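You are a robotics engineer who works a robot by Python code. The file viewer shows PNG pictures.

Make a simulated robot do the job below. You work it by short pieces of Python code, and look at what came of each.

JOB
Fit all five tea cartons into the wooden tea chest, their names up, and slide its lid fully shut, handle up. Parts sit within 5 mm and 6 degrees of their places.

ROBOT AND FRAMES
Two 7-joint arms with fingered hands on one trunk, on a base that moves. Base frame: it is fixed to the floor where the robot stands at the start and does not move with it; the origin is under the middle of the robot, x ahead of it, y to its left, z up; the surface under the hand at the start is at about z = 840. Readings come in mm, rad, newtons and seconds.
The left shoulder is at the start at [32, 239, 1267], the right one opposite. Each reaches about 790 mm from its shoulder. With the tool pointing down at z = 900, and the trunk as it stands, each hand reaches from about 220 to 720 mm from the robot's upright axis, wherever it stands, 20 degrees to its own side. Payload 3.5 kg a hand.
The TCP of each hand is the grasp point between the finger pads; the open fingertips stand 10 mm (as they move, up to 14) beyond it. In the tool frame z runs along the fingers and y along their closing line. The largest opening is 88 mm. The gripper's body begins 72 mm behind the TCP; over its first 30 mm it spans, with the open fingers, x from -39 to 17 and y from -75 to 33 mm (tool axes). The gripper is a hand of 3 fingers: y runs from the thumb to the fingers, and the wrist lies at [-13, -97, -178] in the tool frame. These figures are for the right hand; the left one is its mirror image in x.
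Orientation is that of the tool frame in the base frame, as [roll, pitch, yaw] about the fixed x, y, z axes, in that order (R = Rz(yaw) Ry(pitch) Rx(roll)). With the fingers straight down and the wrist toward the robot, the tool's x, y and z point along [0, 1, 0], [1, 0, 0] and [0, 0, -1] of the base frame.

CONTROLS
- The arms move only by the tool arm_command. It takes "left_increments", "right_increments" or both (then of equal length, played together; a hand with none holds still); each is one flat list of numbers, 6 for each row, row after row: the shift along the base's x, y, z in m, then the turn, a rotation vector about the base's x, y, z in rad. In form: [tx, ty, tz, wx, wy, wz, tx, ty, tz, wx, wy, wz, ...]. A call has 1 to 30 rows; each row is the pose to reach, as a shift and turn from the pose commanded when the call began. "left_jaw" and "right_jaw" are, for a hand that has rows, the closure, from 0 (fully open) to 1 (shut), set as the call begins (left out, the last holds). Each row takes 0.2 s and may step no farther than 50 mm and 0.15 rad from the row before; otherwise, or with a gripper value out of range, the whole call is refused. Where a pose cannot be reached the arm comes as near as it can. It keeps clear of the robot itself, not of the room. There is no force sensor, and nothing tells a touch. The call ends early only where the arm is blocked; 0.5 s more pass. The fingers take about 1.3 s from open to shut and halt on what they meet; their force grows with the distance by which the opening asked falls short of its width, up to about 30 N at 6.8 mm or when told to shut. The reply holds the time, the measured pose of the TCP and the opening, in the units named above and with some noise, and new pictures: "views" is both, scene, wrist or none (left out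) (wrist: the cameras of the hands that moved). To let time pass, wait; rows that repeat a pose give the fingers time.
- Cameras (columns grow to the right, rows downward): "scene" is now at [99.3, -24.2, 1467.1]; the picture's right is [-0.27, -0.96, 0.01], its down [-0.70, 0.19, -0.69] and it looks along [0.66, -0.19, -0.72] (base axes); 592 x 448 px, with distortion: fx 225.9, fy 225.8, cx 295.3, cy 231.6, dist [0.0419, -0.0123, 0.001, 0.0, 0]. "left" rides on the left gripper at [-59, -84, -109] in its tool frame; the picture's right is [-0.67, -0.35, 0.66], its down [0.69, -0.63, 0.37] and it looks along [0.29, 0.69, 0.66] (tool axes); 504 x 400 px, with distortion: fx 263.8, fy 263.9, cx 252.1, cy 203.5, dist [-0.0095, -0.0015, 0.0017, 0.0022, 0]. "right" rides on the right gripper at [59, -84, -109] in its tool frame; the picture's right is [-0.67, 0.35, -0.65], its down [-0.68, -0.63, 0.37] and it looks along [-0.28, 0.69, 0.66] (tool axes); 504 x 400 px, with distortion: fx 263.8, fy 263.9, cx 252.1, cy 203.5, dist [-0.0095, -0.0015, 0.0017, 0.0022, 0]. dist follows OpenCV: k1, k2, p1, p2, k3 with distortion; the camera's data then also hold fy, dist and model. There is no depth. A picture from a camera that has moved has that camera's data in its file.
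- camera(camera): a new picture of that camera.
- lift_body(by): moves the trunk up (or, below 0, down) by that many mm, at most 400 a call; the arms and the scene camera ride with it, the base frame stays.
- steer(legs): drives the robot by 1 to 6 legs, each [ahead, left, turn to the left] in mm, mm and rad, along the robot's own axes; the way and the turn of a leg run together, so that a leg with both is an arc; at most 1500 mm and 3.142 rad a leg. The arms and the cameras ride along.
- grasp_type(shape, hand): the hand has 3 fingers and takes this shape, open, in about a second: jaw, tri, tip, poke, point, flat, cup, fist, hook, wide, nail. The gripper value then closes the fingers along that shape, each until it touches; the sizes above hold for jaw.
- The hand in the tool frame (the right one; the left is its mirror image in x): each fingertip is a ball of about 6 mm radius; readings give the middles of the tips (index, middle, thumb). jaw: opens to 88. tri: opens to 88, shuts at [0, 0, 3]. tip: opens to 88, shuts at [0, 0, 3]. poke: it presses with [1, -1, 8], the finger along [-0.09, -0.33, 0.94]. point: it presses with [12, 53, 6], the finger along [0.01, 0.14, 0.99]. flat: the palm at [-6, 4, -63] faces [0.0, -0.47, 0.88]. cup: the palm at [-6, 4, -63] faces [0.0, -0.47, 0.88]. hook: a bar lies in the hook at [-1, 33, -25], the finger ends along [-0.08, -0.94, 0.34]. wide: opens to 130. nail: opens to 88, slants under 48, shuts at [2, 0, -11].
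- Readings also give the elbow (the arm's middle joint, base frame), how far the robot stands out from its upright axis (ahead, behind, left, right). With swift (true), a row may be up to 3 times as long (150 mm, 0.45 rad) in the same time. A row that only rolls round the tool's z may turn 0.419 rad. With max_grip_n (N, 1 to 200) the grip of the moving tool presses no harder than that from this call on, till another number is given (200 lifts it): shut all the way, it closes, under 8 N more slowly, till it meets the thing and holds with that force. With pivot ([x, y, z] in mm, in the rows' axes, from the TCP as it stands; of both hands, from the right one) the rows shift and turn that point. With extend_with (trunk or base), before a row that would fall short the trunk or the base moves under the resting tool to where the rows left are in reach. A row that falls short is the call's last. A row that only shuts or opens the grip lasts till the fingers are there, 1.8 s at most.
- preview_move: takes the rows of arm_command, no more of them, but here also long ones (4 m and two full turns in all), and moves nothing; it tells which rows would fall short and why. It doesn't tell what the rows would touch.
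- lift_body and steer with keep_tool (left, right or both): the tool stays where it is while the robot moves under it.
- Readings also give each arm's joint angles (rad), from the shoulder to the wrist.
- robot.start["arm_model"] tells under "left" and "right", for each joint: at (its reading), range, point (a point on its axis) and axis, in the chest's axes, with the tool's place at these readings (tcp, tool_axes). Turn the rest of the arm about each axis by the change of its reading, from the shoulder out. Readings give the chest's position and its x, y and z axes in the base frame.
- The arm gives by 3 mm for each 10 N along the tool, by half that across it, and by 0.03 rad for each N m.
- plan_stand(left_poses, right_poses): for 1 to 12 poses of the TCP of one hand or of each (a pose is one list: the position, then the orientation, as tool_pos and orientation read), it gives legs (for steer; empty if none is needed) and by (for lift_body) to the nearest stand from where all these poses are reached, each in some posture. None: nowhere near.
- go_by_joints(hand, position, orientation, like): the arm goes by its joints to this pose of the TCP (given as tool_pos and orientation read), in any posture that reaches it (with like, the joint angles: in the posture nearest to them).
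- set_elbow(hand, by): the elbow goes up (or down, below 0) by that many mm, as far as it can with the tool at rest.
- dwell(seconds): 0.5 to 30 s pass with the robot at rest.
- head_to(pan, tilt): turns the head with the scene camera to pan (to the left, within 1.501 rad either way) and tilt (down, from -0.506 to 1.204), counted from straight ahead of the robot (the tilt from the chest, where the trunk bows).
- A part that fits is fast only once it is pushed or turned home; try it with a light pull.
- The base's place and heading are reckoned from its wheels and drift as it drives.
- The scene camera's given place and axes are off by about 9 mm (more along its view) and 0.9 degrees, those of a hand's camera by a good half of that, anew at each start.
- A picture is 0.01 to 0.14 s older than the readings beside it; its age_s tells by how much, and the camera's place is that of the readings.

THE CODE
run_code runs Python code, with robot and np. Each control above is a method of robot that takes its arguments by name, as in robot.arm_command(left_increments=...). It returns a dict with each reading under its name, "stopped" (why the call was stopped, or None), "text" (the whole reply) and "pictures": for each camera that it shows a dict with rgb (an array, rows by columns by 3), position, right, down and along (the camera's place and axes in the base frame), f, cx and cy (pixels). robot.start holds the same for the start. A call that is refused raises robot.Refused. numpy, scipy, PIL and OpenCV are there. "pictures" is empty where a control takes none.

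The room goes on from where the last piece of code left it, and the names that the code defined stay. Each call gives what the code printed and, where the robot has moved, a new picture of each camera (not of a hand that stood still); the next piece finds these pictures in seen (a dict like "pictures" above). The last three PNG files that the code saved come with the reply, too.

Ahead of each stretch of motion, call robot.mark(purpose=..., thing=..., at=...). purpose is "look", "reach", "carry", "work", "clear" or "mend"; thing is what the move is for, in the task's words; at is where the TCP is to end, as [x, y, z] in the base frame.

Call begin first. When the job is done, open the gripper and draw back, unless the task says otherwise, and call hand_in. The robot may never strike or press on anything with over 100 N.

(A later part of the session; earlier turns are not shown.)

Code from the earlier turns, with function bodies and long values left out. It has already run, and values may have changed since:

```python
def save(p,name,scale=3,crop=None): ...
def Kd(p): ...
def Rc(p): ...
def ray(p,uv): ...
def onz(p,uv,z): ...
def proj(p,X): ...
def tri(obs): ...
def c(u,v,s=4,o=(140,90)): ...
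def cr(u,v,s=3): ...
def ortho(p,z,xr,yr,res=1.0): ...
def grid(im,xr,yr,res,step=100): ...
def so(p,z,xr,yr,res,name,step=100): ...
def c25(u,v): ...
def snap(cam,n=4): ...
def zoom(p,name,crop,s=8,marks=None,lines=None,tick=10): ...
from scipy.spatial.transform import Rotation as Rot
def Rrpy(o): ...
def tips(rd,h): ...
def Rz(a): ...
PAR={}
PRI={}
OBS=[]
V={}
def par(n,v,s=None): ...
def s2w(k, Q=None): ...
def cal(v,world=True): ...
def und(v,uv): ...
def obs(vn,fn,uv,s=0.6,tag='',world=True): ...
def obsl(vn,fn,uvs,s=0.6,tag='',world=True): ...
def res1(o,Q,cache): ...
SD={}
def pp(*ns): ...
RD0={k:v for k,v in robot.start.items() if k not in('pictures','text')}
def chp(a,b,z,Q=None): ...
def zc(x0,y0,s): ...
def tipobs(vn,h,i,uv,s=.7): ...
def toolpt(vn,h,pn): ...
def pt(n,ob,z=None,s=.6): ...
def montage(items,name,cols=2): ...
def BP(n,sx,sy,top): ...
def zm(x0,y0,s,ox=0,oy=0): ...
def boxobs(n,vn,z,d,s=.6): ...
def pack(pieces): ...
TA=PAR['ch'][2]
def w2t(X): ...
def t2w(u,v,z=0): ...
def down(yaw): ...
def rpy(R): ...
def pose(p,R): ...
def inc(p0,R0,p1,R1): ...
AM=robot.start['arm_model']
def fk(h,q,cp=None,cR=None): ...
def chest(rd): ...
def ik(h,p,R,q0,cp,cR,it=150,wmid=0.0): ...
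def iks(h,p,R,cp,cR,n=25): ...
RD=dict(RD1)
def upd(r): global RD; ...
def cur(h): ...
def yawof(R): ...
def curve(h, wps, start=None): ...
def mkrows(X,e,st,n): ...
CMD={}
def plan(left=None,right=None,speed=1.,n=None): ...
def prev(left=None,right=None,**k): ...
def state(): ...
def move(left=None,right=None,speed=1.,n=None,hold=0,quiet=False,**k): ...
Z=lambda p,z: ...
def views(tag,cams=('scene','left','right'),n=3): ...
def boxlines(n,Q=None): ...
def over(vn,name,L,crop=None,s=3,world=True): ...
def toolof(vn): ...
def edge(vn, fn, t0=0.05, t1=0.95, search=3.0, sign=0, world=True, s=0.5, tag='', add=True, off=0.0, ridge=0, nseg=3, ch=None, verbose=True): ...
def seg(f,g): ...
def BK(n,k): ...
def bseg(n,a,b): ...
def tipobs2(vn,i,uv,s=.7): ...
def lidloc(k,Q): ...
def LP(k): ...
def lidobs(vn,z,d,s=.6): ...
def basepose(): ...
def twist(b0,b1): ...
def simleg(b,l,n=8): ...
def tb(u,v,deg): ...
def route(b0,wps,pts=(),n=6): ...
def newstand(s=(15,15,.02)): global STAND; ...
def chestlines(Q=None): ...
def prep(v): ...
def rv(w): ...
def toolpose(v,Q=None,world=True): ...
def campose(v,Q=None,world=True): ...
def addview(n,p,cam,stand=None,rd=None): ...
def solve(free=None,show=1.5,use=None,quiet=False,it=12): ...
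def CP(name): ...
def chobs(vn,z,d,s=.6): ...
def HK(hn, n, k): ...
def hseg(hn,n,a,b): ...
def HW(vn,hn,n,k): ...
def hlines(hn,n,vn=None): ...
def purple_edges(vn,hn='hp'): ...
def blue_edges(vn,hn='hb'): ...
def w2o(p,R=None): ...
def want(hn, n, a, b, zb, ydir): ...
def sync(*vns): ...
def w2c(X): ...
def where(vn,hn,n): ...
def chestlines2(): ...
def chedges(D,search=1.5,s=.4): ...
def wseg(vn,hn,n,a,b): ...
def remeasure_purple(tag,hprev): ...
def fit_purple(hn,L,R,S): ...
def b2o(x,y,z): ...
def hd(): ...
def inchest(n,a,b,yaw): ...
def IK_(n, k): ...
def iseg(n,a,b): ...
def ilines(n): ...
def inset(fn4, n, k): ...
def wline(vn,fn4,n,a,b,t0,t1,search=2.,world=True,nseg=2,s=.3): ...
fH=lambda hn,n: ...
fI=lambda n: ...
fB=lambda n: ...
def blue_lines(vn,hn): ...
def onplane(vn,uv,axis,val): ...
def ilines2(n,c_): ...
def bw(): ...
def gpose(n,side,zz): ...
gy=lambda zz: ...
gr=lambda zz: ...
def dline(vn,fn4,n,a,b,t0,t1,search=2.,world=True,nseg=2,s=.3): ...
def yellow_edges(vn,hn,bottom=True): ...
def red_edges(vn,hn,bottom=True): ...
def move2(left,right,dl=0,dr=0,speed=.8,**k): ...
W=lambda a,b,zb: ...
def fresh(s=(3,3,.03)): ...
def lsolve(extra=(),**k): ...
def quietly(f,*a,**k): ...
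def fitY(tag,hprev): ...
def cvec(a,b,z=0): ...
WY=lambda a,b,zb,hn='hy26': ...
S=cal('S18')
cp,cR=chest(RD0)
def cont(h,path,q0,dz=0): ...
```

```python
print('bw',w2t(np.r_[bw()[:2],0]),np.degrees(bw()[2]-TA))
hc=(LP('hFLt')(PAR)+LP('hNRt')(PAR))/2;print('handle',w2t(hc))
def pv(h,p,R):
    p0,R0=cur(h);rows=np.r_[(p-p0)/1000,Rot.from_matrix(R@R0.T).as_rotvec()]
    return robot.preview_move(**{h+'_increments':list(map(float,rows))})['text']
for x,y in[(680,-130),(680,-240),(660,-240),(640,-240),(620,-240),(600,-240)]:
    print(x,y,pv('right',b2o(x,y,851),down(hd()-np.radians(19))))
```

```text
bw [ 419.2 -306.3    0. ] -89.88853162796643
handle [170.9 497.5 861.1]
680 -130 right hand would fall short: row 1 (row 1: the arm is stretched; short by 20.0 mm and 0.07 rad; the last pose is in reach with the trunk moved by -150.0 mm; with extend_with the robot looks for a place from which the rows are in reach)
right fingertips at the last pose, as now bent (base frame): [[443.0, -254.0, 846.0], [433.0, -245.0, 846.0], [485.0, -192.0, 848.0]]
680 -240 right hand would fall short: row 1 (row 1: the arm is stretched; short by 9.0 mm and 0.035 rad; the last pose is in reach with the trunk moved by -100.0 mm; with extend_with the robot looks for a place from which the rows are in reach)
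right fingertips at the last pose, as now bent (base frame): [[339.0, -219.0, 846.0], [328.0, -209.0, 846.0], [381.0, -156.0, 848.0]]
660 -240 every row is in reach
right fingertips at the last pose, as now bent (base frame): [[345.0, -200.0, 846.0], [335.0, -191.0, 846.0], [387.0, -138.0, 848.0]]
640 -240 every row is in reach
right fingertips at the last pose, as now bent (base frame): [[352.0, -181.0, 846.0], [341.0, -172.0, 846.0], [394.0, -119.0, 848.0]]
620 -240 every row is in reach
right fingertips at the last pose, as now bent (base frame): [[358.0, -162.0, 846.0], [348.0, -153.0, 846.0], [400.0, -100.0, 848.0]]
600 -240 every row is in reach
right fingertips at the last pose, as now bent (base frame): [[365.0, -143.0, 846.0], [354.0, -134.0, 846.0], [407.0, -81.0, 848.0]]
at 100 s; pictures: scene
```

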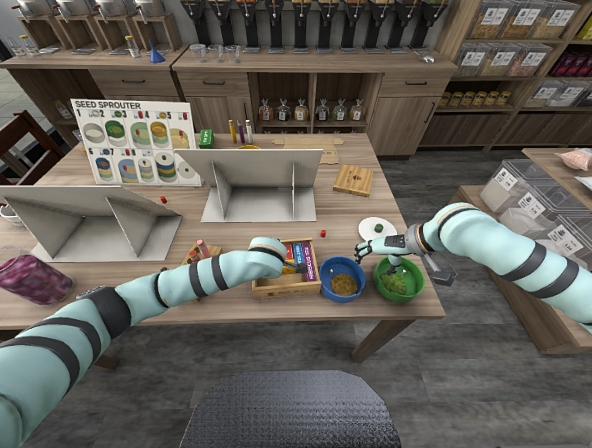

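```python
print('start',w2t(np.zeros(3)),np.degrees(-TA),'green',w2t(Z(PAR['green'],0)),np.degrees(PAR['green'][2]-TA))
p=cal('S30');print('leg foot',[w2t(onz(p,q,0)) for q in[(353,357),(360,362)]])
pl,Rl=cur('left')
wl=[(pl+[0,0,35],Rl),(b2o(400,100,1010),hd()-np.radians(61))]
prev(left=wl)
legs=route(bw(),[tb(70,-320,-80),tb(-330,70,-5),tb(-330,920,8),tb(70,1335,82),tb(782,1303,70)],[(400,100),(390,-200),(0,550),(0,-571)],4)
```

```text
start [-216.8  349.8    0. ] 19.77760638712295 green [830.9 862.7   0. ] 8.918552859320336
leg foot [array([65. , 49.7,  0. ]), array([30.2, 24.9,  0. ])]
11 rows; every row is in reach
left fingertips at the last pose, as now bent (base frame): [[746.0, -28.0, 1006.0], [749.0, -43.0, 1007.0], [791.0, -27.0, 1008.0]]
  u   332 v  -315 h  -87  clear  315 [[450.0, 80.0], [150.0, 83.0], [882.0, -340.0], [-238.0, -290.0]]
  u   245 v  -321 h  -85  clear  321 [[380.0, 69.0], [80.0, 85.0], [793.0, -369.0], [-324.0, -270.0]]
  u   157 v  -322 h  -82  clear  322 [[309.0, 61.0], [10.0, 91.0], [703.0, -394.0], [-409.0, -247.0]]
  u    70 v  -320 h  -80  clear  320 [[238.0, 57.0], [-59.0, 99.0], [612.0, -416.0], [-492.0, -221.0]]
  u   -74 v  -278 h  -61  clear  288 [[206.0, 24.0], [-61.0, 160.0], [409.0, -543.0], [-574.0, -4.0]]
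  u  -196 v  -193 h  -42  clear  275 [[166.0, 4.0], [-44.0, 218.0], [175.0, -598.0], [-582.0, 228.0]]
  u  -285 v   -72 h  -24  clear  294 [[122.0, -3.0], [-8.0, 268.0], [-63.0, -576.0], [-515.0, 450.0]]
  u  -330 v    70 h   -5  clear  330 [[77.0, 5.0], [41.0, 303.0], [-282.0, -478.0], [-380.0, 639.0]]
  u  -348 v   282 h   -2  clear  348 [[55.0, 194.0], [36.0, 494.0], [-331.0, -268.0], [-366.0, 853.0]]
  u  -354 v   495 h    2  clear  354 [[43.0, 385.0], [41.0, 685.0], [-369.0, -55.0], [-339.0, 1066.0]]
  u  -348 v   708 h    5  clear  348 [[42.0, 575.0], [57.0, 875.0], [-394.0, 160.0], [-301.0, 1277.0]]
  u  -330 v   920 h    8  clear  330 [[52.0, 765.0], [84.0, 1064.0], [-407.0, 375.0], [-251.0, 1485.0]]
  u  -287 v  1068 h   26  clear  302 [[26.0, 800.0], [151.0, 1073.0], [-532.0, 576.0], [-32.0, 1579.0]]
  u  -199 v  1194 h   45  clear  297 [[13.0, 841.0], [218.0, 1060.0], [-588.0, 806.0], [204.0, 1598.0]]
  u   -76 v  1287 h   63  clear  321 [[13.0, 884.0], [277.0, 1027.0], [-568.0, 1041.0], [435.0, 1541.0]]
  u    70 v  1335 h   82  clear  360 [[27.0, 925.0], [322.0, 977.0], [-475.0, 1258.0], [635.0, 1414.0]]
  u   247 v  1313 h   79  clear  338 [[225.0, 901.0], [518.0, 968.0], [-293.0, 1208.0], [808.0, 1422.0]]
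  u   425 v  1300 h   76  clear  325 [[425.0, 888.0], [714.0, 970.0], [-109.0, 1167.0], [979.0, 1438.0]]
  u   604 v  1297 h   73  clear  322 [[625.0, 885.0], [909.0, 983.0], [78.0, 1136.0], [1150.0, 1464.0]]
  u   782 v  1303 h   70  clear  328 [[825.0, 893.0], [1103.0, 1005.0], [265.0, 1115.0], [1319.0, 1498.0]]
[[-44.458, -347.104, 0.173], [-33.792, -599.681, 1.309], [-22.298, -851.534, 0.227], [-11.381, -618.385, 1.292], [203.67, -684.359, -0.209]]
at 100 s; pictures: scene
```

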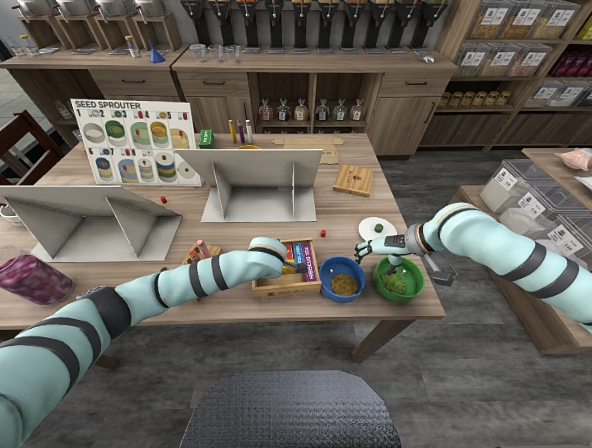

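```python
robot.mark(purpose='clear',thing='chamomile tea carton',at=[float(x) for x in wl[-1][0]])
move(left=wl,speed=.9)
legs=route(bw(),[tb(50,-335,-80),tb(-340,50,-5),tb(-340,940,8),tb(50,1345,82),tb(782,1303,70)],[],2)
robot.mark(purpose='reach',thing='white tea carton',at=[float(x) for x in w2o(Z(PAR['green'],880))])
r=upd(robot.steer(legs=legs));print(r['text']);CMD.clear();newstand((25,25,.03))
views('31')
zoom(V['S31'],'a.png',(0,0,592,448),2,tick=40)
over('L31','b.png',boxlines('green'),s=2)
```

```text
left err [-0.9 -0.  -0.6] [ 0.002  0.007 -0.002]
["left joints allow a turn about the tool's z of: [4.538, -1.396]"]
left [ 768.   -30.6 1009.4] yaw -2.966 tilt [-0.007 -0.003  0.   ] w 30.0 q [0.798, 0.939, -0.841, 2.101, 1.491, -1.264, 0.461] el [1150.7, 25.2, 1156.6]
right [490.4  89.2 985.6] yaw -0.804 tilt [-0.006  0.008 -0.   ] w 62.1 q [0.422, 1.11, -0.527, 2.129, 1.672, -1.239, 0.072] el [294.0, 411.8, 1144.1]
t 103.5 base [803.2, 380.3, -1.899] chest [809.0, 399.1, 1266.2] [-0.3217, -0.9461, -0.0382] trunk [-340.0, 114.0] out [442.0, 259.0, 512.0, 570.0]
  u   235 v  -329 h  -85  clear  329 []
  u    50 v  -335 h  -80  clear  335 []
  u  -210 v  -209 h  -42  clear  296 []
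  u  -340 v    50 h   -5  clear  340 []
  u  -365 v   495 h    2  clear  365 []
  u  -340 v   940 h    8  clear  340 []
  u  -213 v  1208 h   45  clear  315 []
  u    50 v  1345 h   82  clear  370 []
  u   415 v  1305 h   76  clear  330 []
  u   782 v  1303 h   70  clear  328 []
[[-61.183, -365.728, 0.173], [-29.497, -588.454, 1.309], [-23.348, -891.606, 0.227], [-11.381, -603.21, 1.292], [218.238, -701.377, -0.209]]
clock: 120.5
left_tool_pos: [823.5, -857.7, 1010.3]
left_orientation: [3.137, 0.001, 1.423]
left_grip_width: 30.0
left_shape: jaw
left_fingertips: [[-5.4, 20.9, 3.5], [9.1, 21.3, 2.6], [-1.3, -22.0, 2.9]]
left_joint angles: [0.801, 0.939, -0.843, 2.105, 1.491, -1.269, 0.468]
left_elbow: [445.8, -787.7, 1157.1]
right_tool_pos: [1049.1, -1060.4, 985.3]
right_orientation: [3.135, -0.01, -2.696]
right_grip_width: 62.1
right_shape: jaw
right_fingertips: [[5.4, 36.6, 4.3], [-9.4, 36.5, 4.2], [0.4, -38.0, 2.3]]
right_joint angles: [0.421, 1.11, -0.525, 2.131, 1.672, -1.239, 0.072]
right_elbow: [1133.3, -1433.5, 1142.1]
trunk travel left (down, up): [-340.0, 114.0]
robot x, y, heading: [659.0, -1237.7, 0.919]
stands out: [441.0, 250.0, 513.0, 569.0]
chest position: [648.2, -1249.5, 1265.2]
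chest axes: [[0.6067, 0.7941, -0.0377], [-0.7946, 0.6071, -0.0007], [0.0223, 0.0304, 0.9993]]
head pan, tilt: [0.002, 0.85]
cut short: leg 2, 4
at 120 s; pictures: scene, right, left, a.png, b.png
```

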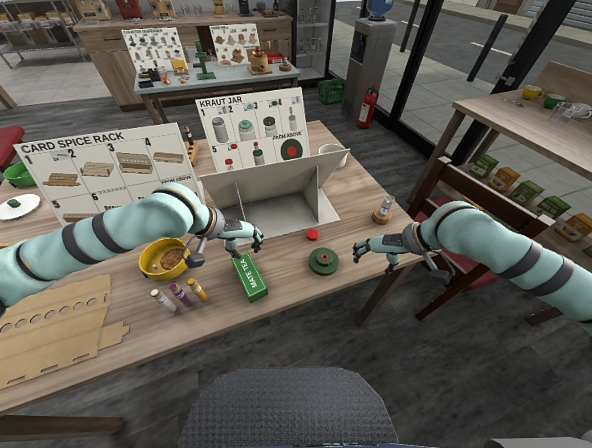

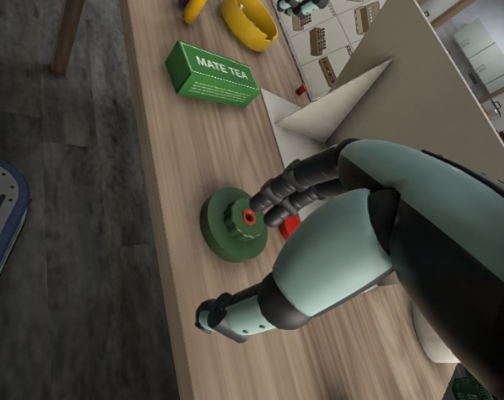

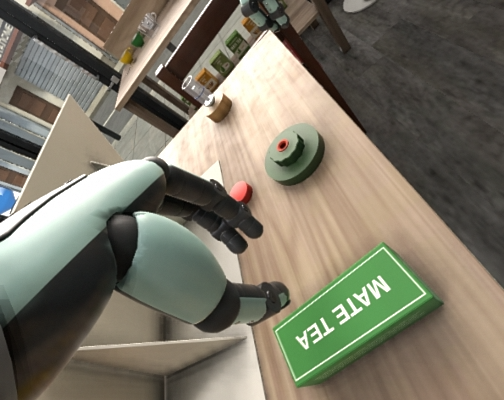

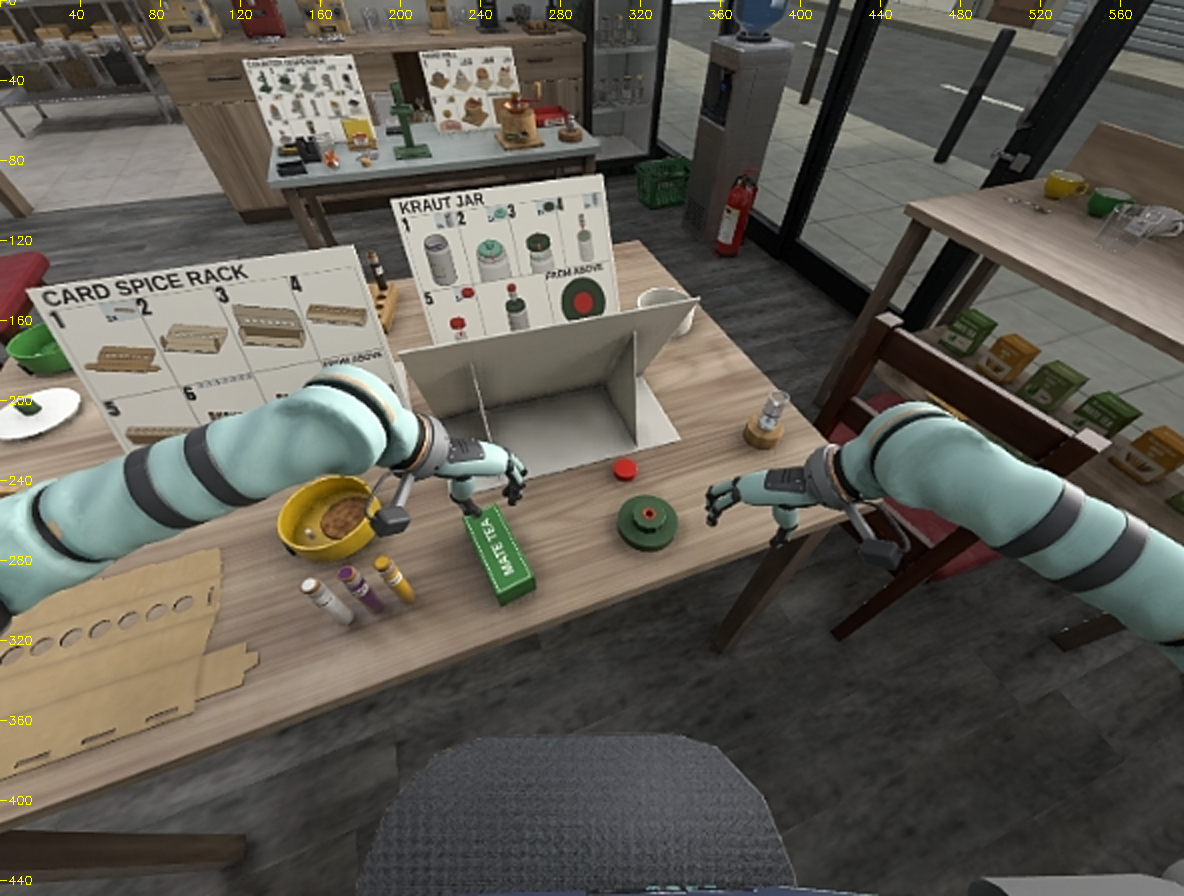

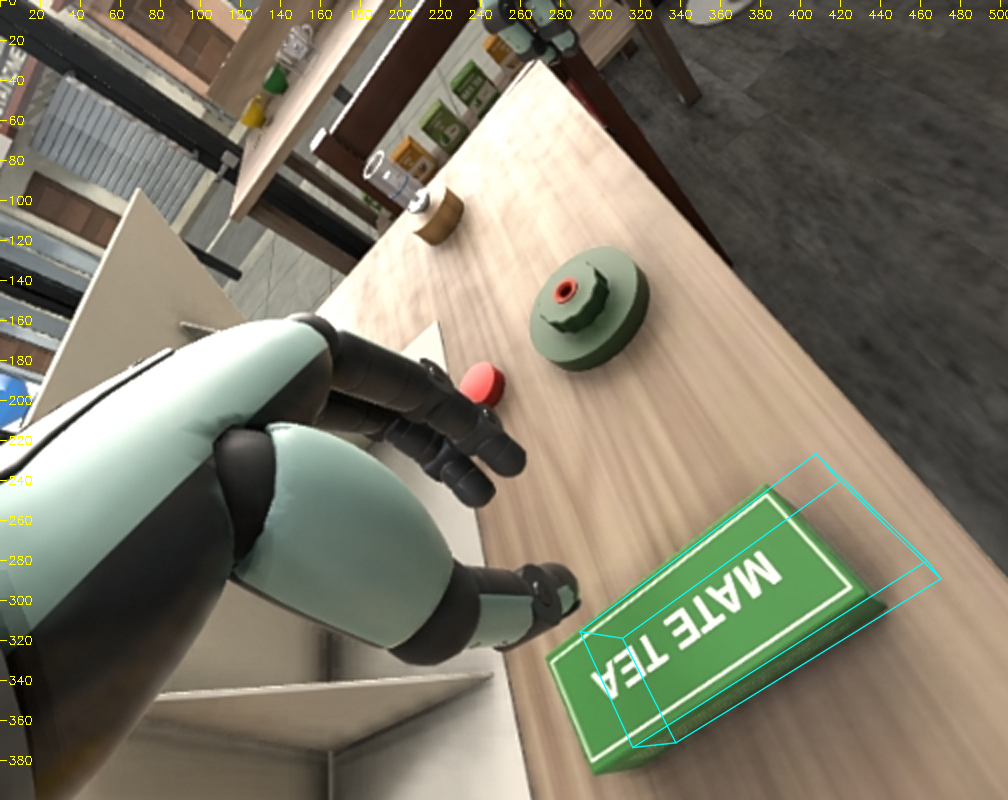

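```python
zoom(V['L31'],'a.png',(260,230,460,400),6)
zoom(V['R31'],'b.png',(155,30,275,120),9)
zoom(V['S31'],'c.png',(220,240,290,315),12)
print(PAR['green'],PAR['green_d'],PRI['green_d'],PAR['st4'])
```

```text
[ 812.4 -837.2   -0.2] [ 52.9 136.8  40.9] (array([ 56., 140.,  40.]), array([40., 40.,  5.])) [-7.  24.2 -0. ]
at 120 s; pictures: a.png, b.png, c.png
```

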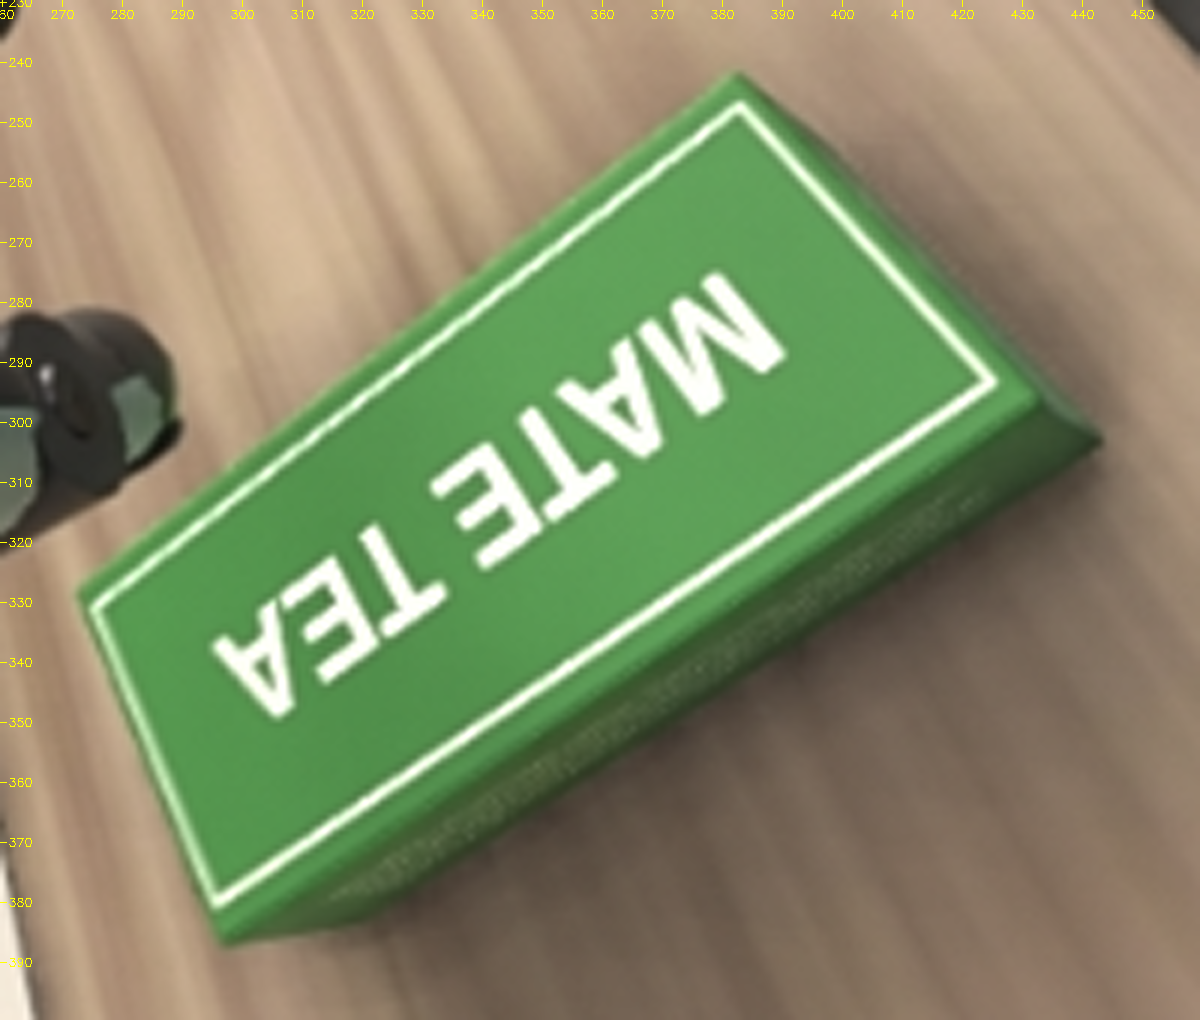

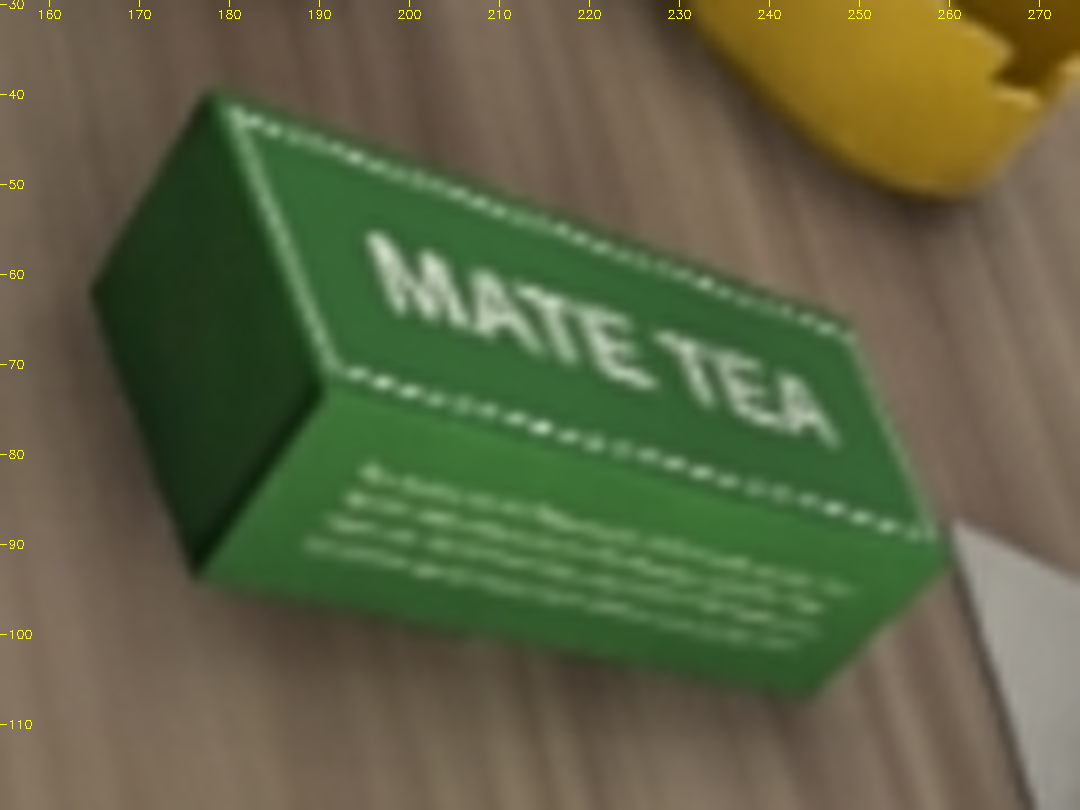

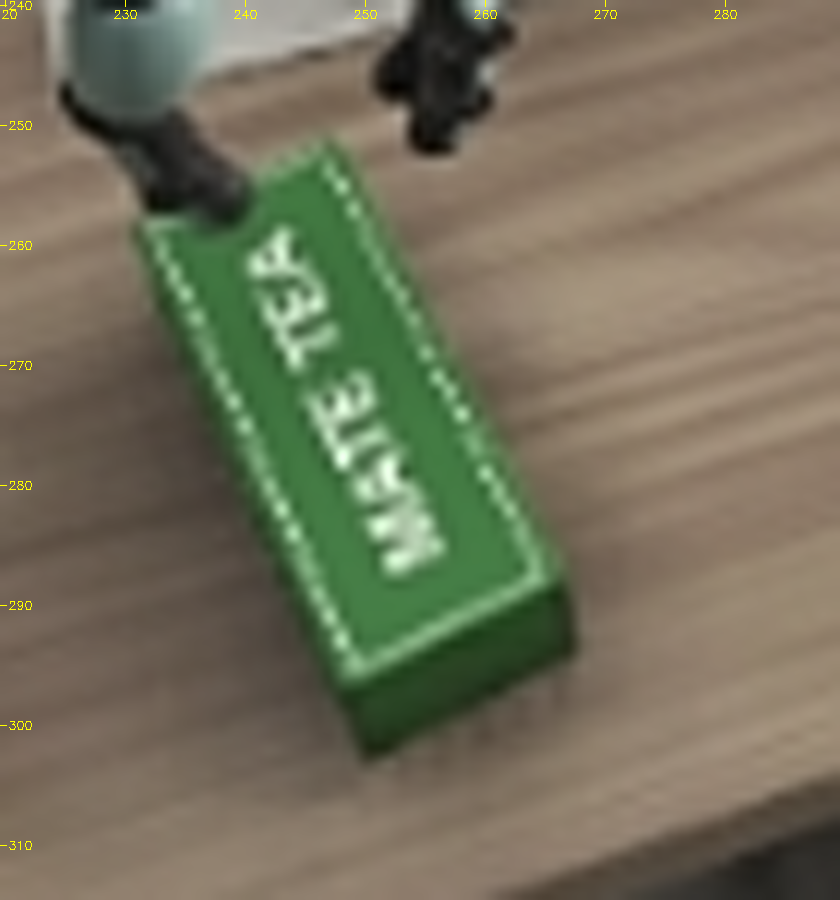

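```python
OBS.clear();par('green',PAR['green'],(6,6,.02));par('green_d',[54,138,41.3],(1,1,.7));par('green_i',[2.5,2.5],2)
boxobs('green','L31',zm(260,230,6),dict(FRt=(737,69),NRt=(1039,400),NLt=(222,948),FLt=(75,592),NRb=(1105,438)),.5)
boxobs('green','R31',zm(155,30,9),dict(NRt=(212,89),FRt=(327,388),FLt=(953,560),NRb=(89,290),FRb=(193,578),FLb=(808,701)),.5)
boxobs('green','S31',zm(220,240,12),dict(NRt=(345,690),FRt=(562,582),FLt=(331,136),NRb=(368,763),FRb=(578,655)),.6)
def GI(sx,sy):
    def f(Q):
        x,y,a=Q['green'];l,w,h=Q['green_d'];i=Q['green_i']
        return Rz(a)@np.array([sx*(l/2-i[0]),sy*(w/2-i[1]),h])+np.array([x,y,Q['zt'][0]])
    return f
z=zm(260,230,6)
for k,q in {(1,-1):(739,104),(-1,-1):(993,381),(-1,1):(216,905),(1,1):(94,608)}.items(): obs('L31',GI(*k),z(*q),.3,'gi')
solve(free=['st4','green','green_d','green_i','v_L31','v_R31','v_S31'],show=.8)
for k in['st4','green','green_d','green_i','v_L31','v_R31','v_S31']: print(k,np.round(PAR[k],3).tolist(),np.round(SD[k],3).tolist())
over('L31','a.png',boxlines('green'),(260,230,460,400),6)
p,R=gpose('green',-1,842.2+41.3-4);print(p,yawof(R),cur('left')[0],yawof(cur('left')[1]))
```

```text
cost 8.3 prior 5.7 n 40 it 3
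st4 [-16.468, 3.933, -0.027] [8.419, 6.416, 0.016]
green [812.914, -836.023, -0.184] [5.845, 5.836, 0.016]
green_d [53.991, 138.06, 41.437] [0.317, 0.461, 0.425]
green_i [4.266, 2.592] [0.185, 0.218]
v_L31 [0.034, 0.511, -0.17, 0.001, -0.0, -0.0] [0.582, 0.589, 0.604, 0.002, 0.002, 0.002]
v_R31 [-0.179, -0.093, 0.264, 0.001, 0.0, 0.001] [0.603, 0.611, 0.578, 0.002, 0.002, 0.002]
v_S31 [0.181, -0.568, -0.23, -0.003, -0.001, -0.001] [0.721, 0.734, 0.783, 0.001, 0.001, 0.002]
[ 820.5 -835.8  879.5] -0.15674923642648425 [ 823.5 -857.7 1010.3] -0.1477917341097818
at 120 s; pictures: a.png
```

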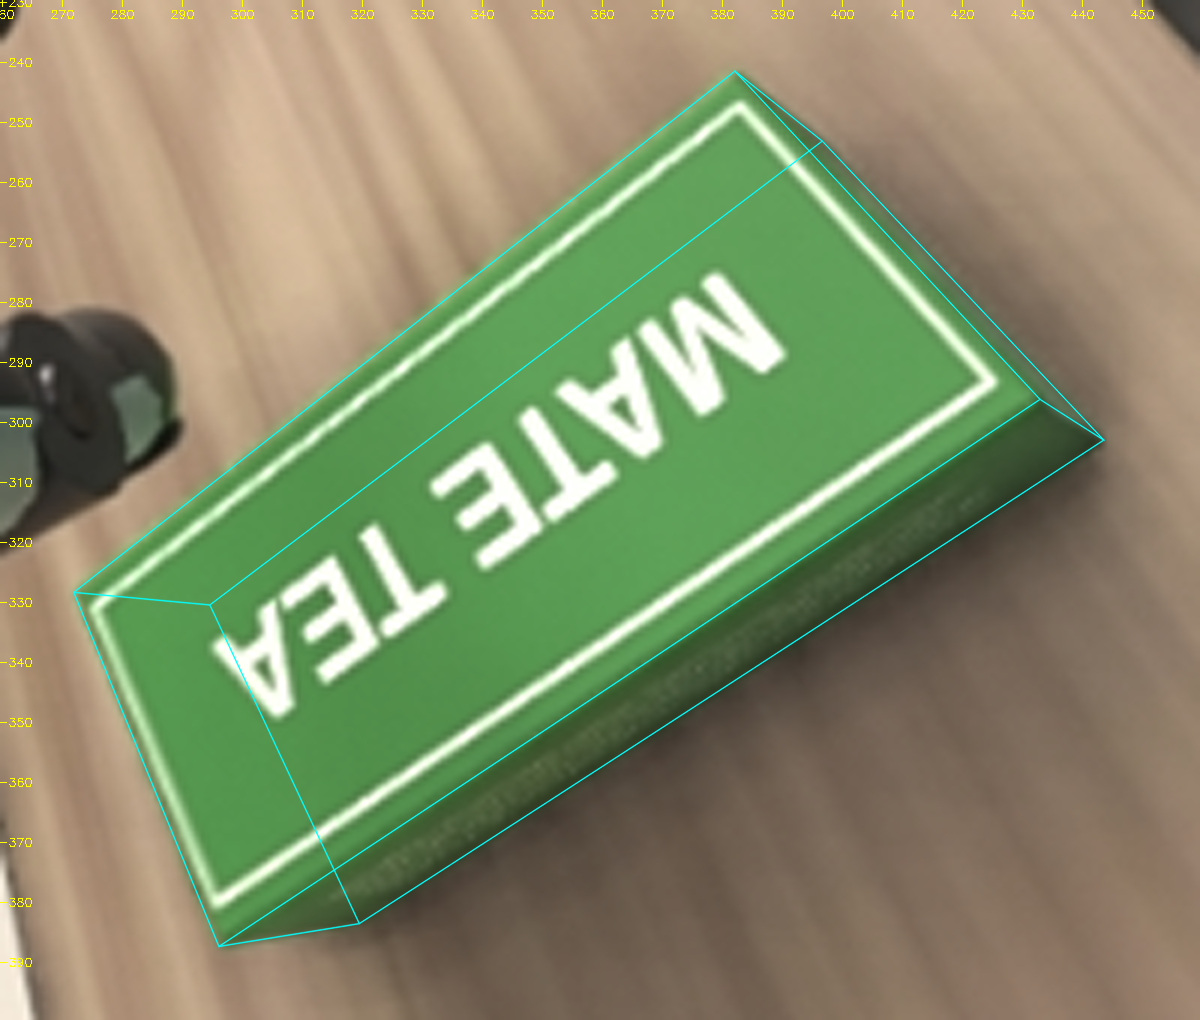

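```python
pS=cal('S31');print('card top edge',[w2t(onz(pS,q,1100)) for q in[(200,176),(349,149)]])
pg,Rg=gpose('green',-1,842.2+41.4-4.5);pg=pg-Rg[:,1]*1.5
sync('L31')
wl=[(Z(pg,930),Rg),(pg,Rg)]
prev(left=wl,speed=.7)
robot.mark(purpose='reach',thing='mate tea carton',at=[float(x) for x in pg])
move(left=wl,speed=.7,left_jaw=1-72/88)
views('32',('left','right'))
over('L32','a.png',boxlines('green'),s=2)
```

```text
card top edge [array([ 783.8,  678.7, 1100. ]), array([1202.8,  691.6, 1100. ])]
6 rows; every row is in reach
left fingertips at the last pose, as now bent (base frame): [[840.0, -845.0, 874.0], [842.0, -830.0, 875.0], [798.0, -834.0, 876.0]]
left err [ 0.6  0.5 -2.2] [-0.005 -0.001 -0.001]
["left joints allow a turn about the tool's z of: [4.189, -1.92]"]
left [ 819.6 -835.1  876.9] yaw -0.158 tilt [-0.002 -0.005  0.   ] w 71.7 q [0.597, 0.81, -0.909, 1.813, 1.307, -1.011, 0.098] el [439.1, -823.7, 1090.9]
right [ 1049.4 -1059.7   984.1] yaw 2.016 tilt [-0.007  0.01  -0.   ] w 62.1 q [0.421, 1.11, -0.527, 2.131, 1.672, -1.239, 0.072] el [1137.8, -1429.5, 1144.9]
t 122.1 base [658.8, -1237.6, 0.919] chest [649.9, -1252.4, 1265.1] [0.6065, 0.7942, -0.0381] trunk [-340.0, 114.0] out [461.0, 250.0, 498.0, 570.0]
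at 122 s; pictures: scene, left, a.png
```

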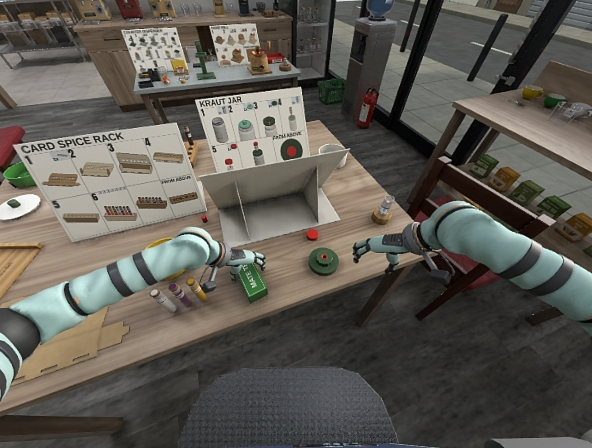

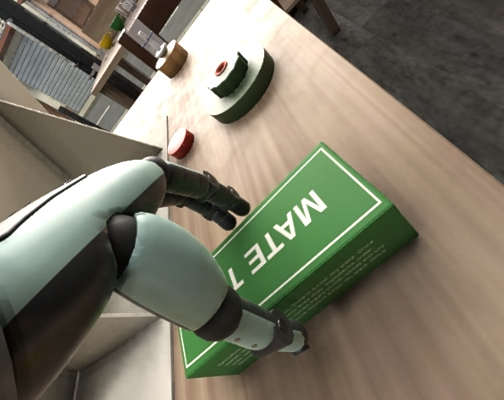

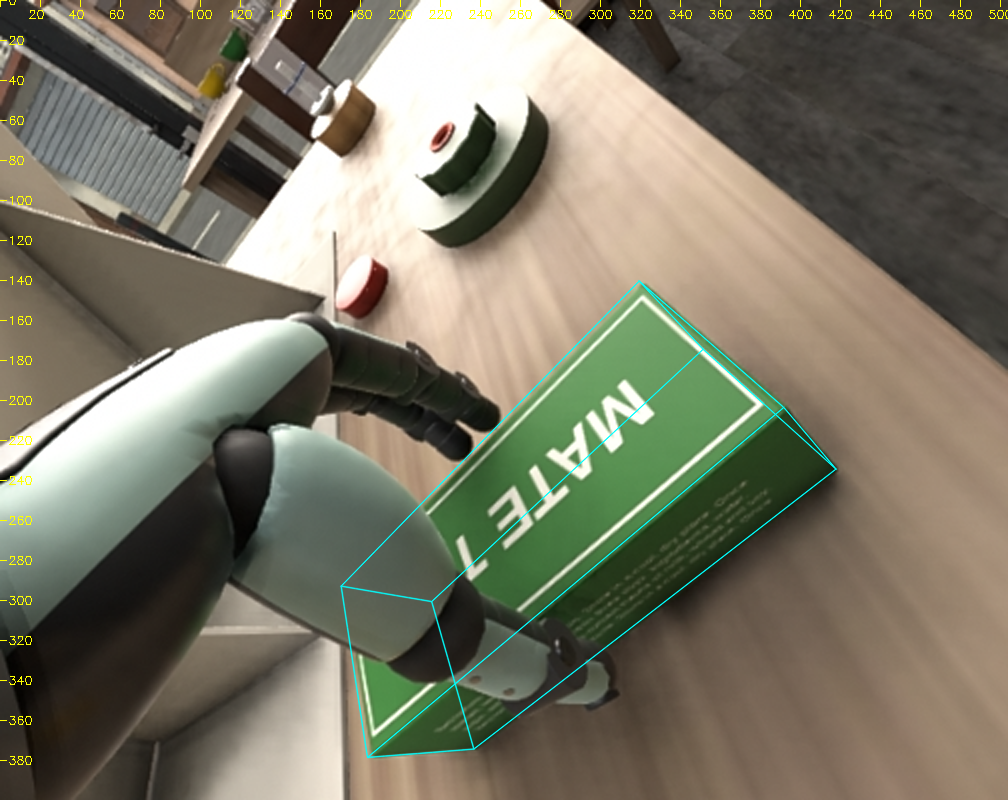

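```python
z=zm(0,0,2)
for a,b,t0,t1 in[('FRt','NRt',.1,.9),('NRb','NLb',.05,.4),('FRt','FLt',.05,.35),('NLt','NLb',.1,.9),('NRt','NRb',.1,.9)]:
    edge('L32',bseg('green',a,b),t0,t1,2,tag=a+b,s=.4,nseg=2)
solve(free=['st4','green','v_L31','v_R31','v_S31','v_L32'],show=.8)
R,t=toolpose('L32');top=Z(PAR['green'],842.2+PAR['green_d'][2]);print('top centre in tool',R.T@(top-t),RD['left_fingertips'])
sync('L32');p0,R0=CMD['left']
pg2=Z(p0,842.2+41.4-4.5)
robot.mark(purpose='reach',thing='mate tea carton',at=[float(x) for x in pg2])
move(left=[(pg2,R0)],n=2,hold=2,left_jaw=1.,max_grip_n=25)
print(RD['left_fingertips'])
```

```text
   L32 FRtNRt [-1.2, -1.3] [38, 23]
   L32 NRbNLb [-1.4, -0.7] [6, 2]
   L32 FRtFLt [] []
   L32 NLtNLb [0.2, 0.1] [55, 36]
   L32 NRtNRb [-0.8, -0.9] [33, 33]
cost 10.9 prior 5.8 n 48 it 2
top centre in tool [-0.1 -1.5 -5.5] [[-4.9, 42.1, 3.0], [8.6, 42.1, 2.7], [0.6, -42.8, 3.1]]
left err [ 0.3  0.6 -0.5] [-0.     0.001 -0.001]
["left joints allow a turn about the tool's z of: [4.189, -1.92]"]
left [ 820.2 -835.2  878.6] yaw -0.158 tilt [-0.002 -0.005  0.   ] w 42.7 q [0.599, 0.81, -0.909, 1.812, 1.309, -1.012, 0.099] el [439.9, -822.5, 1093.9]
right [ 1049.4 -1059.7   984. ] yaw 2.016 tilt [-0.007  0.01  -0.   ] w 62.1 q [0.421, 1.11, -0.527, 2.131, 1.672, -1.239, 0.072] el [1137.8, -1429.5, 1144.9]
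t 124.0 base [658.8, -1237.6, 0.919] chest [649.9, -1252.4, 1265.1] [0.6065, 0.7941, -0.0382] trunk [-340.0, 114.0] out [459.0, 250.0, 498.0, 570.0]
[[-4.2, 29.5, 3.2], [9.8, 29.7, 3.0], [0.2, -31.0, 3.1]]
at 124 s; pictures: scene, left
```

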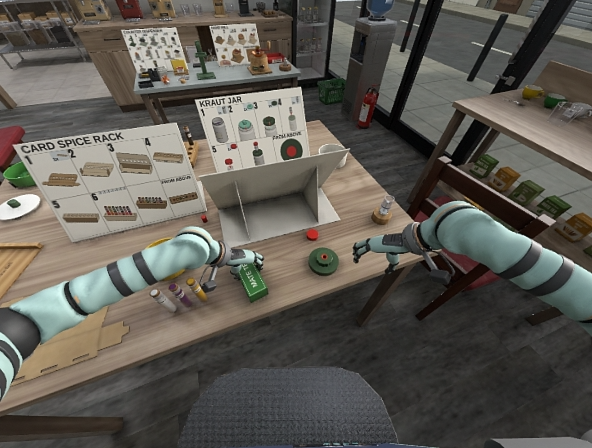

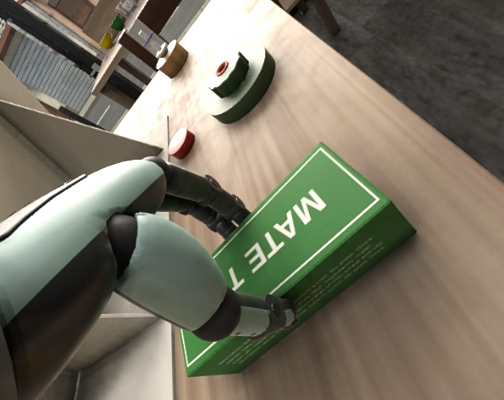

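```python
views('33',('left','right'))
montage([('L33',(190,180,330,360),5),('R33',(155,10,295,130),5)],'a.png')
for k in V:
    if k[0]=='L' or k[0]=='R':
        rd=V[k]['reading'];h=V[k]['cam']
        if k[1:] in('8','10','12','18','21','23','25','27'): print(k,rd.get(h+'_grip_width'),rd.get(h+'_fingertips'))
print({n:PAR[n+'_d'].round(1).tolist() for n in['purple','blue','red','yellow']})
for k in['hp8','hp10','hb12','hy18','hr18','hy21','hy27']: print(k,PAR[k].round(3).tolist())
```

```text
L8 None None
R8 None None
L10 None None
R10 None None
L12 None None
R12 None None
L18 None None
R18 None None
L21 None None
R21 None None
L23 None None
R23 None None
L25 None None
R25 None None
L27 None None
R27 None None
{'purple': [137.8, 26.1, 41.3], 'blue': [82.5, 26.4, 41.4], 'red': [82.6, 53.8, 41.5], 'yellow': [109.9, 26.2, 40.9]}
hp8 [0.878, -1.564, -5.258, 0.013, 0.01, -0.04]
hp10 [1.068, -2.124, -5.075, -0.004, 0.005, -0.031]
hb12 [-1.502, -2.085, -6.289, 0.025, -0.025, -0.0]
hy18 [4.042, -3.54, -3.17, -0.016, 0.032, -0.023]
hr18 [-1.734, 1.189, -5.633, 0.002, 0.02, 0.011]
hy21 [3.978, -2.29, -3.217, 0.023, -0.008, 0.051]
hy27 [0.916, -1.414, -1.361, 0.017, -0.037, 0.0]
at 124 s; pictures: a.png
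```

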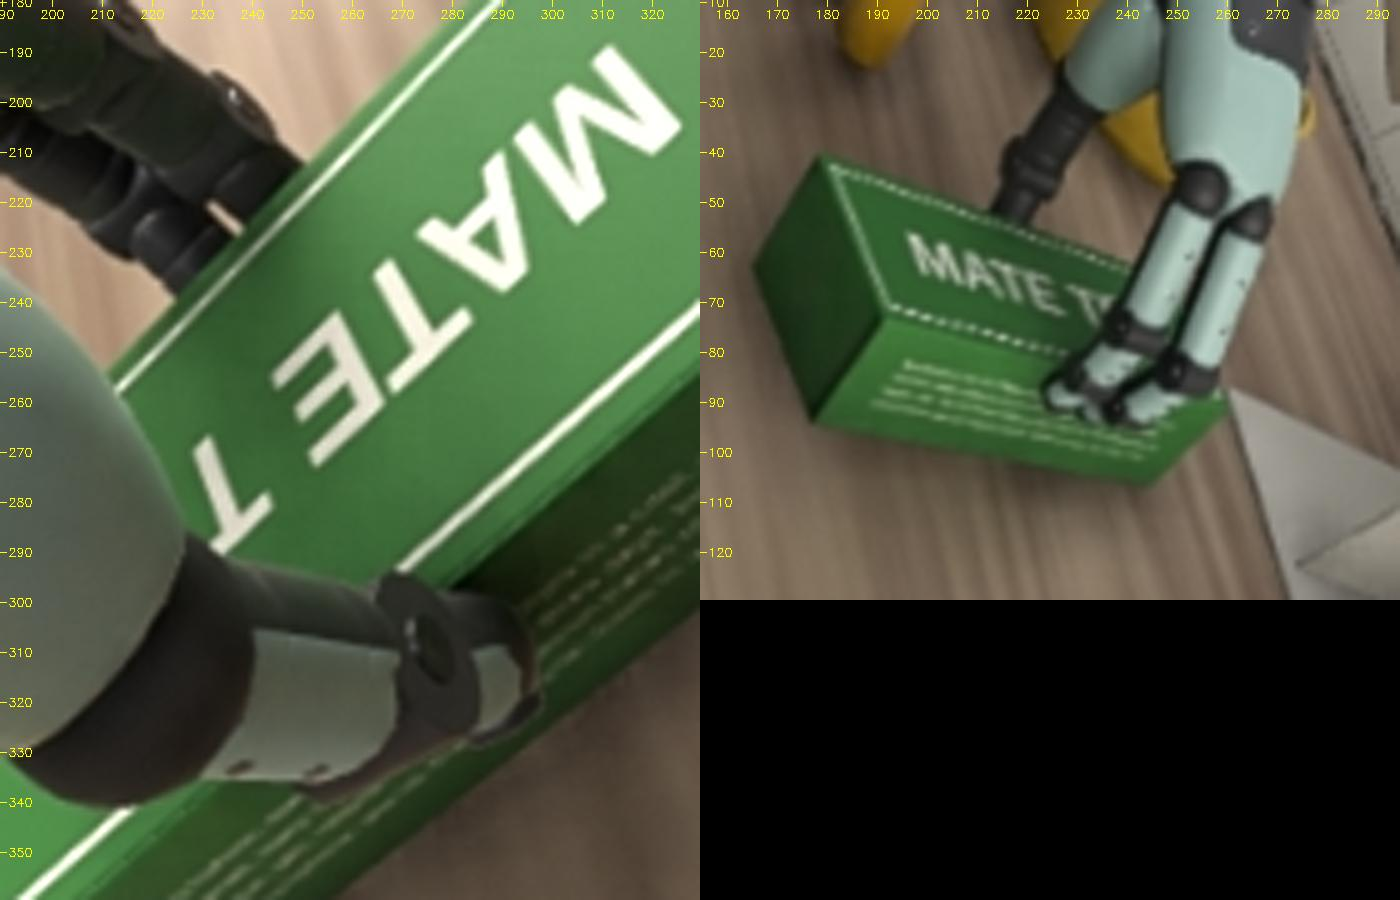

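```python
print(V['L21'].keys())
for k in ['R8','R10','L12','R18','L18','L21','L27']:
    rd=V[k].get('rd') or {};h=V[k]['cam'];print(k,rd.get(h+'_grip_width'),rd.get(h+'_fingertips'))
print(RD['left_grip_width'],RD['left_fingertips'])
# stands for placing green: robot-frame pose and posture
b=basepose();cpR=Rz(-b[2])@(np.array(RD['chest position'])-np.r_[b[:2],0]);cRR=Rz(-b[2])@np.array(RD['chest axes']).T
def torob(st,p,yaw): return Rz(-st[2])@(p-np.r_[st[:2],0]),yaw-st[2]
slot=chp(13.3,41.5,72);print(w2t(slot))
for st in[(0,-280,-60),(60,-285,-65),(120,-285,-70),(0,-275,-50),(-60,-270,-50)]:
    p,y=torob(tb(*st),slot,PAR['ch'][2]-np.pi/2)
    q,e,pts=ik('left',p,down(y),RD['left_joint angles'],cpR,cRR)
    print(st,p.round(),round(np.degrees(y)),q.round(2),round(e,4),pts[3].round())
print(np.round(AM['left']['range'],2).tolist());print(np.round(AM['right']['range'],2).tolist())
```

```text
dict_keys(['position', 'right', 'down', 'along', 'f', 'cx', 'cy', 'fy', 'dist', 'model', 'age_s', 'rgb', 'cam', 'reading', 'spread', 'stand', 'R0', 'rd', 'name', 'Rt', 'tt'])
R8 18.8 [[4.3, 14.0, 2.7], [-9.0, 15.0, 2.7], [0.6, -19.3, 3.3]]
R10 18.8 [[4.3, 14.0, 2.7], [-9.0, 15.0, 2.7], [-0.3, -19.2, 1.6]]
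L12 40.3 [[-5.2, 26.7, 4.4], [9.3, 26.6, 4.3], [0.0, -28.6, 3.0]]
R18 42.3 [[6.4, 29.9, 4.0], [-8.0, 31.6, 3.7], [1.4, -29.7, 2.7]]
L18 16.5 [[-1.1, 12.2, 2.9], [8.5, 12.2, 1.5], [2.4, -19.8, 2.1]]
L21 16.4 [[-4.8, 13.4, 2.8], [10.8, 14.3, 3.4], [3.0, -18.6, 2.0]]
L27 16.8 [[-6.8, 12.5, 2.8], [7.8, 13.0, 2.6], [-0.8, -20.3, 2.6]]
42.7 [[-4.2, 29.5, 3.2], [9.8, 29.7, 3.0], [0.2, -31.0, 3.1]]
[445.   92.4 913.9]
(0, -280, -60) [545. 199. 914.] -25 [ 0.7  0.8 -0.8  1.5  1.1 -1.1  0.6] 0.0009 [ 224.  410. 1110.]
(60, -285, -65) [505. 189. 914.] -20 [ 0.6  0.8 -0.7  1.7  1.  -1.2  0.9] 0.0003 [ 199.  421. 1095.]
(120, -285, -70) [466. 176. 914.] -15 [ 0.5  0.8 -0.7  1.9  0.9 -1.4  1.1] 0.0001 [ 177.  421. 1077.]
(0, -275, -50) [567. 105. 914.] -35 [ 0.9  0.6 -0.8  1.3  1.2 -1.1  0.5] 0.0005 [ 267.  345. 1109.]
(-60, -270, -50) [602. 154. 914.] -35 [ 0.9  0.6 -0.8  1.1  1.3 -1.   0.2] 0.0001 [ 275.  349. 1125.]
[[-1.15, 2.97], [-0.4, 2.57], [-2.57, 2.57], [0.03, 2.51], [-2.86, 2.86], [-2.86, 2.86], [-3.0, 3.0]]
[[-1.15, 2.97], [-0.4, 2.57], [-2.57, 2.57], [0.03, 2.51], [-2.86, 2.86], [-2.86, 2.86], [-3.0, 3.0]]
at 124 s; pictures: none, as the robot has not moved
```

```python
zoom(V['R33'],'a.png',(0,130,100,300),5)
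b=basepose();pR=cal('R33',False)
for zz in(200,280,360):
    print(zz,[(Rz(-b[2])@(onz(pR,q,zz)-np.r_[b[:2],0]))[:2].round().tolist() for q in[(0,160),(17,172),(28,192),(30,205),(20,235),(0,272)]])
hcw=Rz(PAR['lid'][2])@np.array([-PAR['lidd'][0]/2+PAR['lidd'][3]/2,0,0])+np.r_[PAR['lid'][:2],857];print('handle',w2t(hcw))
def chain(h,st,poses,q0):
    q=np.array(q0)
    for nm,P,yw in poses:
        p,y=torob(tb(*st),P,yw);q,e,pts=ik(h,p,down(y),q,cpR,cRR)
        print('   ',nm,p.round(),round(np.degrees(y)),q.round(2),round(e,4),'elbow',pts[3].round())
ya=PAR['ch'][2];yl=PAR['lid'][2]
for st in[(-270,130,-50),(-270,180,-55),(-290,130,-60)]:
    print(st);chain('left',st,[('green',slot,ya-np.pi/2),('lid',hcw,yl),('mid',t2w(90,330,930),(yl+ya)/2),('ins0',chp(-277,0,66),ya),('ins1',chp(-98,0,66),ya)],RD['left_joint angles'])
```

```text
200 [[125.0, 216.0], [171.0, 196.0], [214.0, 146.0], [231.0, 110.0], [239.0, 21.0], [233.0, -79.0]]
280 [[140.0, 174.0], [182.0, 156.0], [221.0, 110.0], [236.0, 77.0], [244.0, -3.0], [239.0, -94.0]]
360 [[155.0, 132.0], [192.0, 116.0], [228.0, 75.0], [242.0, 45.0], [248.0, -28.0], [244.0, -110.0]]
handle [170.9 497.5 857. ]
(-270, 130, -50)
    green [431. 572. 914.] -35 [ 0.4  1.3 -0.5  1.   2.4 -1.1 -0.9] 0.0 elbow [ 114.  515. 1180.]
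    lid [565. 102. 857.] -59 [ 0.9  0.5 -1.   1.   1.7 -0.9 -0.4] 0.0002 elbow [ 284.  321. 1119.]
    mid [385. 147. 930.] -2 [ 0.5  0.8 -0.9  2.2  0.8 -1.8  1.8] 0.0001 elbow [ 176.  426. 1081.]
    ins0 [300. 309. 908.] 55 [ 0.   0.8 -0.5  2.4  1.  -2.5  2.6] 0.0001 elbow [  42.  445. 1045.]
    ins1 [402. 457. 908.] 55 [ 0.2  1.1 -0.4  1.9  0.9 -1.7  2.1] 0.0 elbow [  79.  503. 1131.]
(-270, 180, -55)
    green [338. 636. 914.] -30 [ 0.   1.4 -0.3  1.   2.6 -1.1 -1.1] 0.0 elbow [  50.  533. 1202.]
    lid [513. 179. 857.] -54 [ 0.8  0.8 -1.1  1.4  1.6 -0.8 -0.2] 0.0001 elbow [ 236.  411. 1127.]
    mid [329. 209. 930.] 3 [ 0.3  1.  -0.8  2.4  0.8 -1.8  1.8] 0.0 elbow [ 102.  472. 1089.]
    ins0 [231. 363. 908.] 60 [-0.3  0.9 -0.3  2.5  0.8 -2.2  2.5] 0.0 elbow [ -52.  463. 1076.]
    ins1 [320. 519. 908.] 60 [-0.2  1.2 -0.1  2.   0.9 -1.6  2. ] 0.0005 elbow [  -7.  518. 1154.]
(-290, 130, -60)
    green [335. 655. 914.] -25 [ 0.   1.4 -0.3  0.9  2.6 -1.1 -1.1] 0.0001 elbow [  51.  532. 1199.]
    lid [549. 215. 857.] -49 [ 0.8  0.8 -1.   1.2  1.7 -0.8 -0.3] 0.0008 elbow [ 245.  403. 1131.]
    mid [363. 229. 930.] 8 [ 0.4  1.  -0.8  2.3  0.8 -1.7  1.8] 0.0001 elbow [ 125.  479. 1111.]
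    ins0 [252. 374. 908.] 65 [-0.2  1.1 -0.5  2.4  1.  -2.3  2.8] 0.0003 elbow [   3.  498. 1111.]
    ins1 [327. 537. 908.] 65 [-0.1  1.4 -0.3  1.9  1.  -1.5  2.2] 0.0 elbow [  21.  532. 1195.]
at 124 s; pictures: a.png
```

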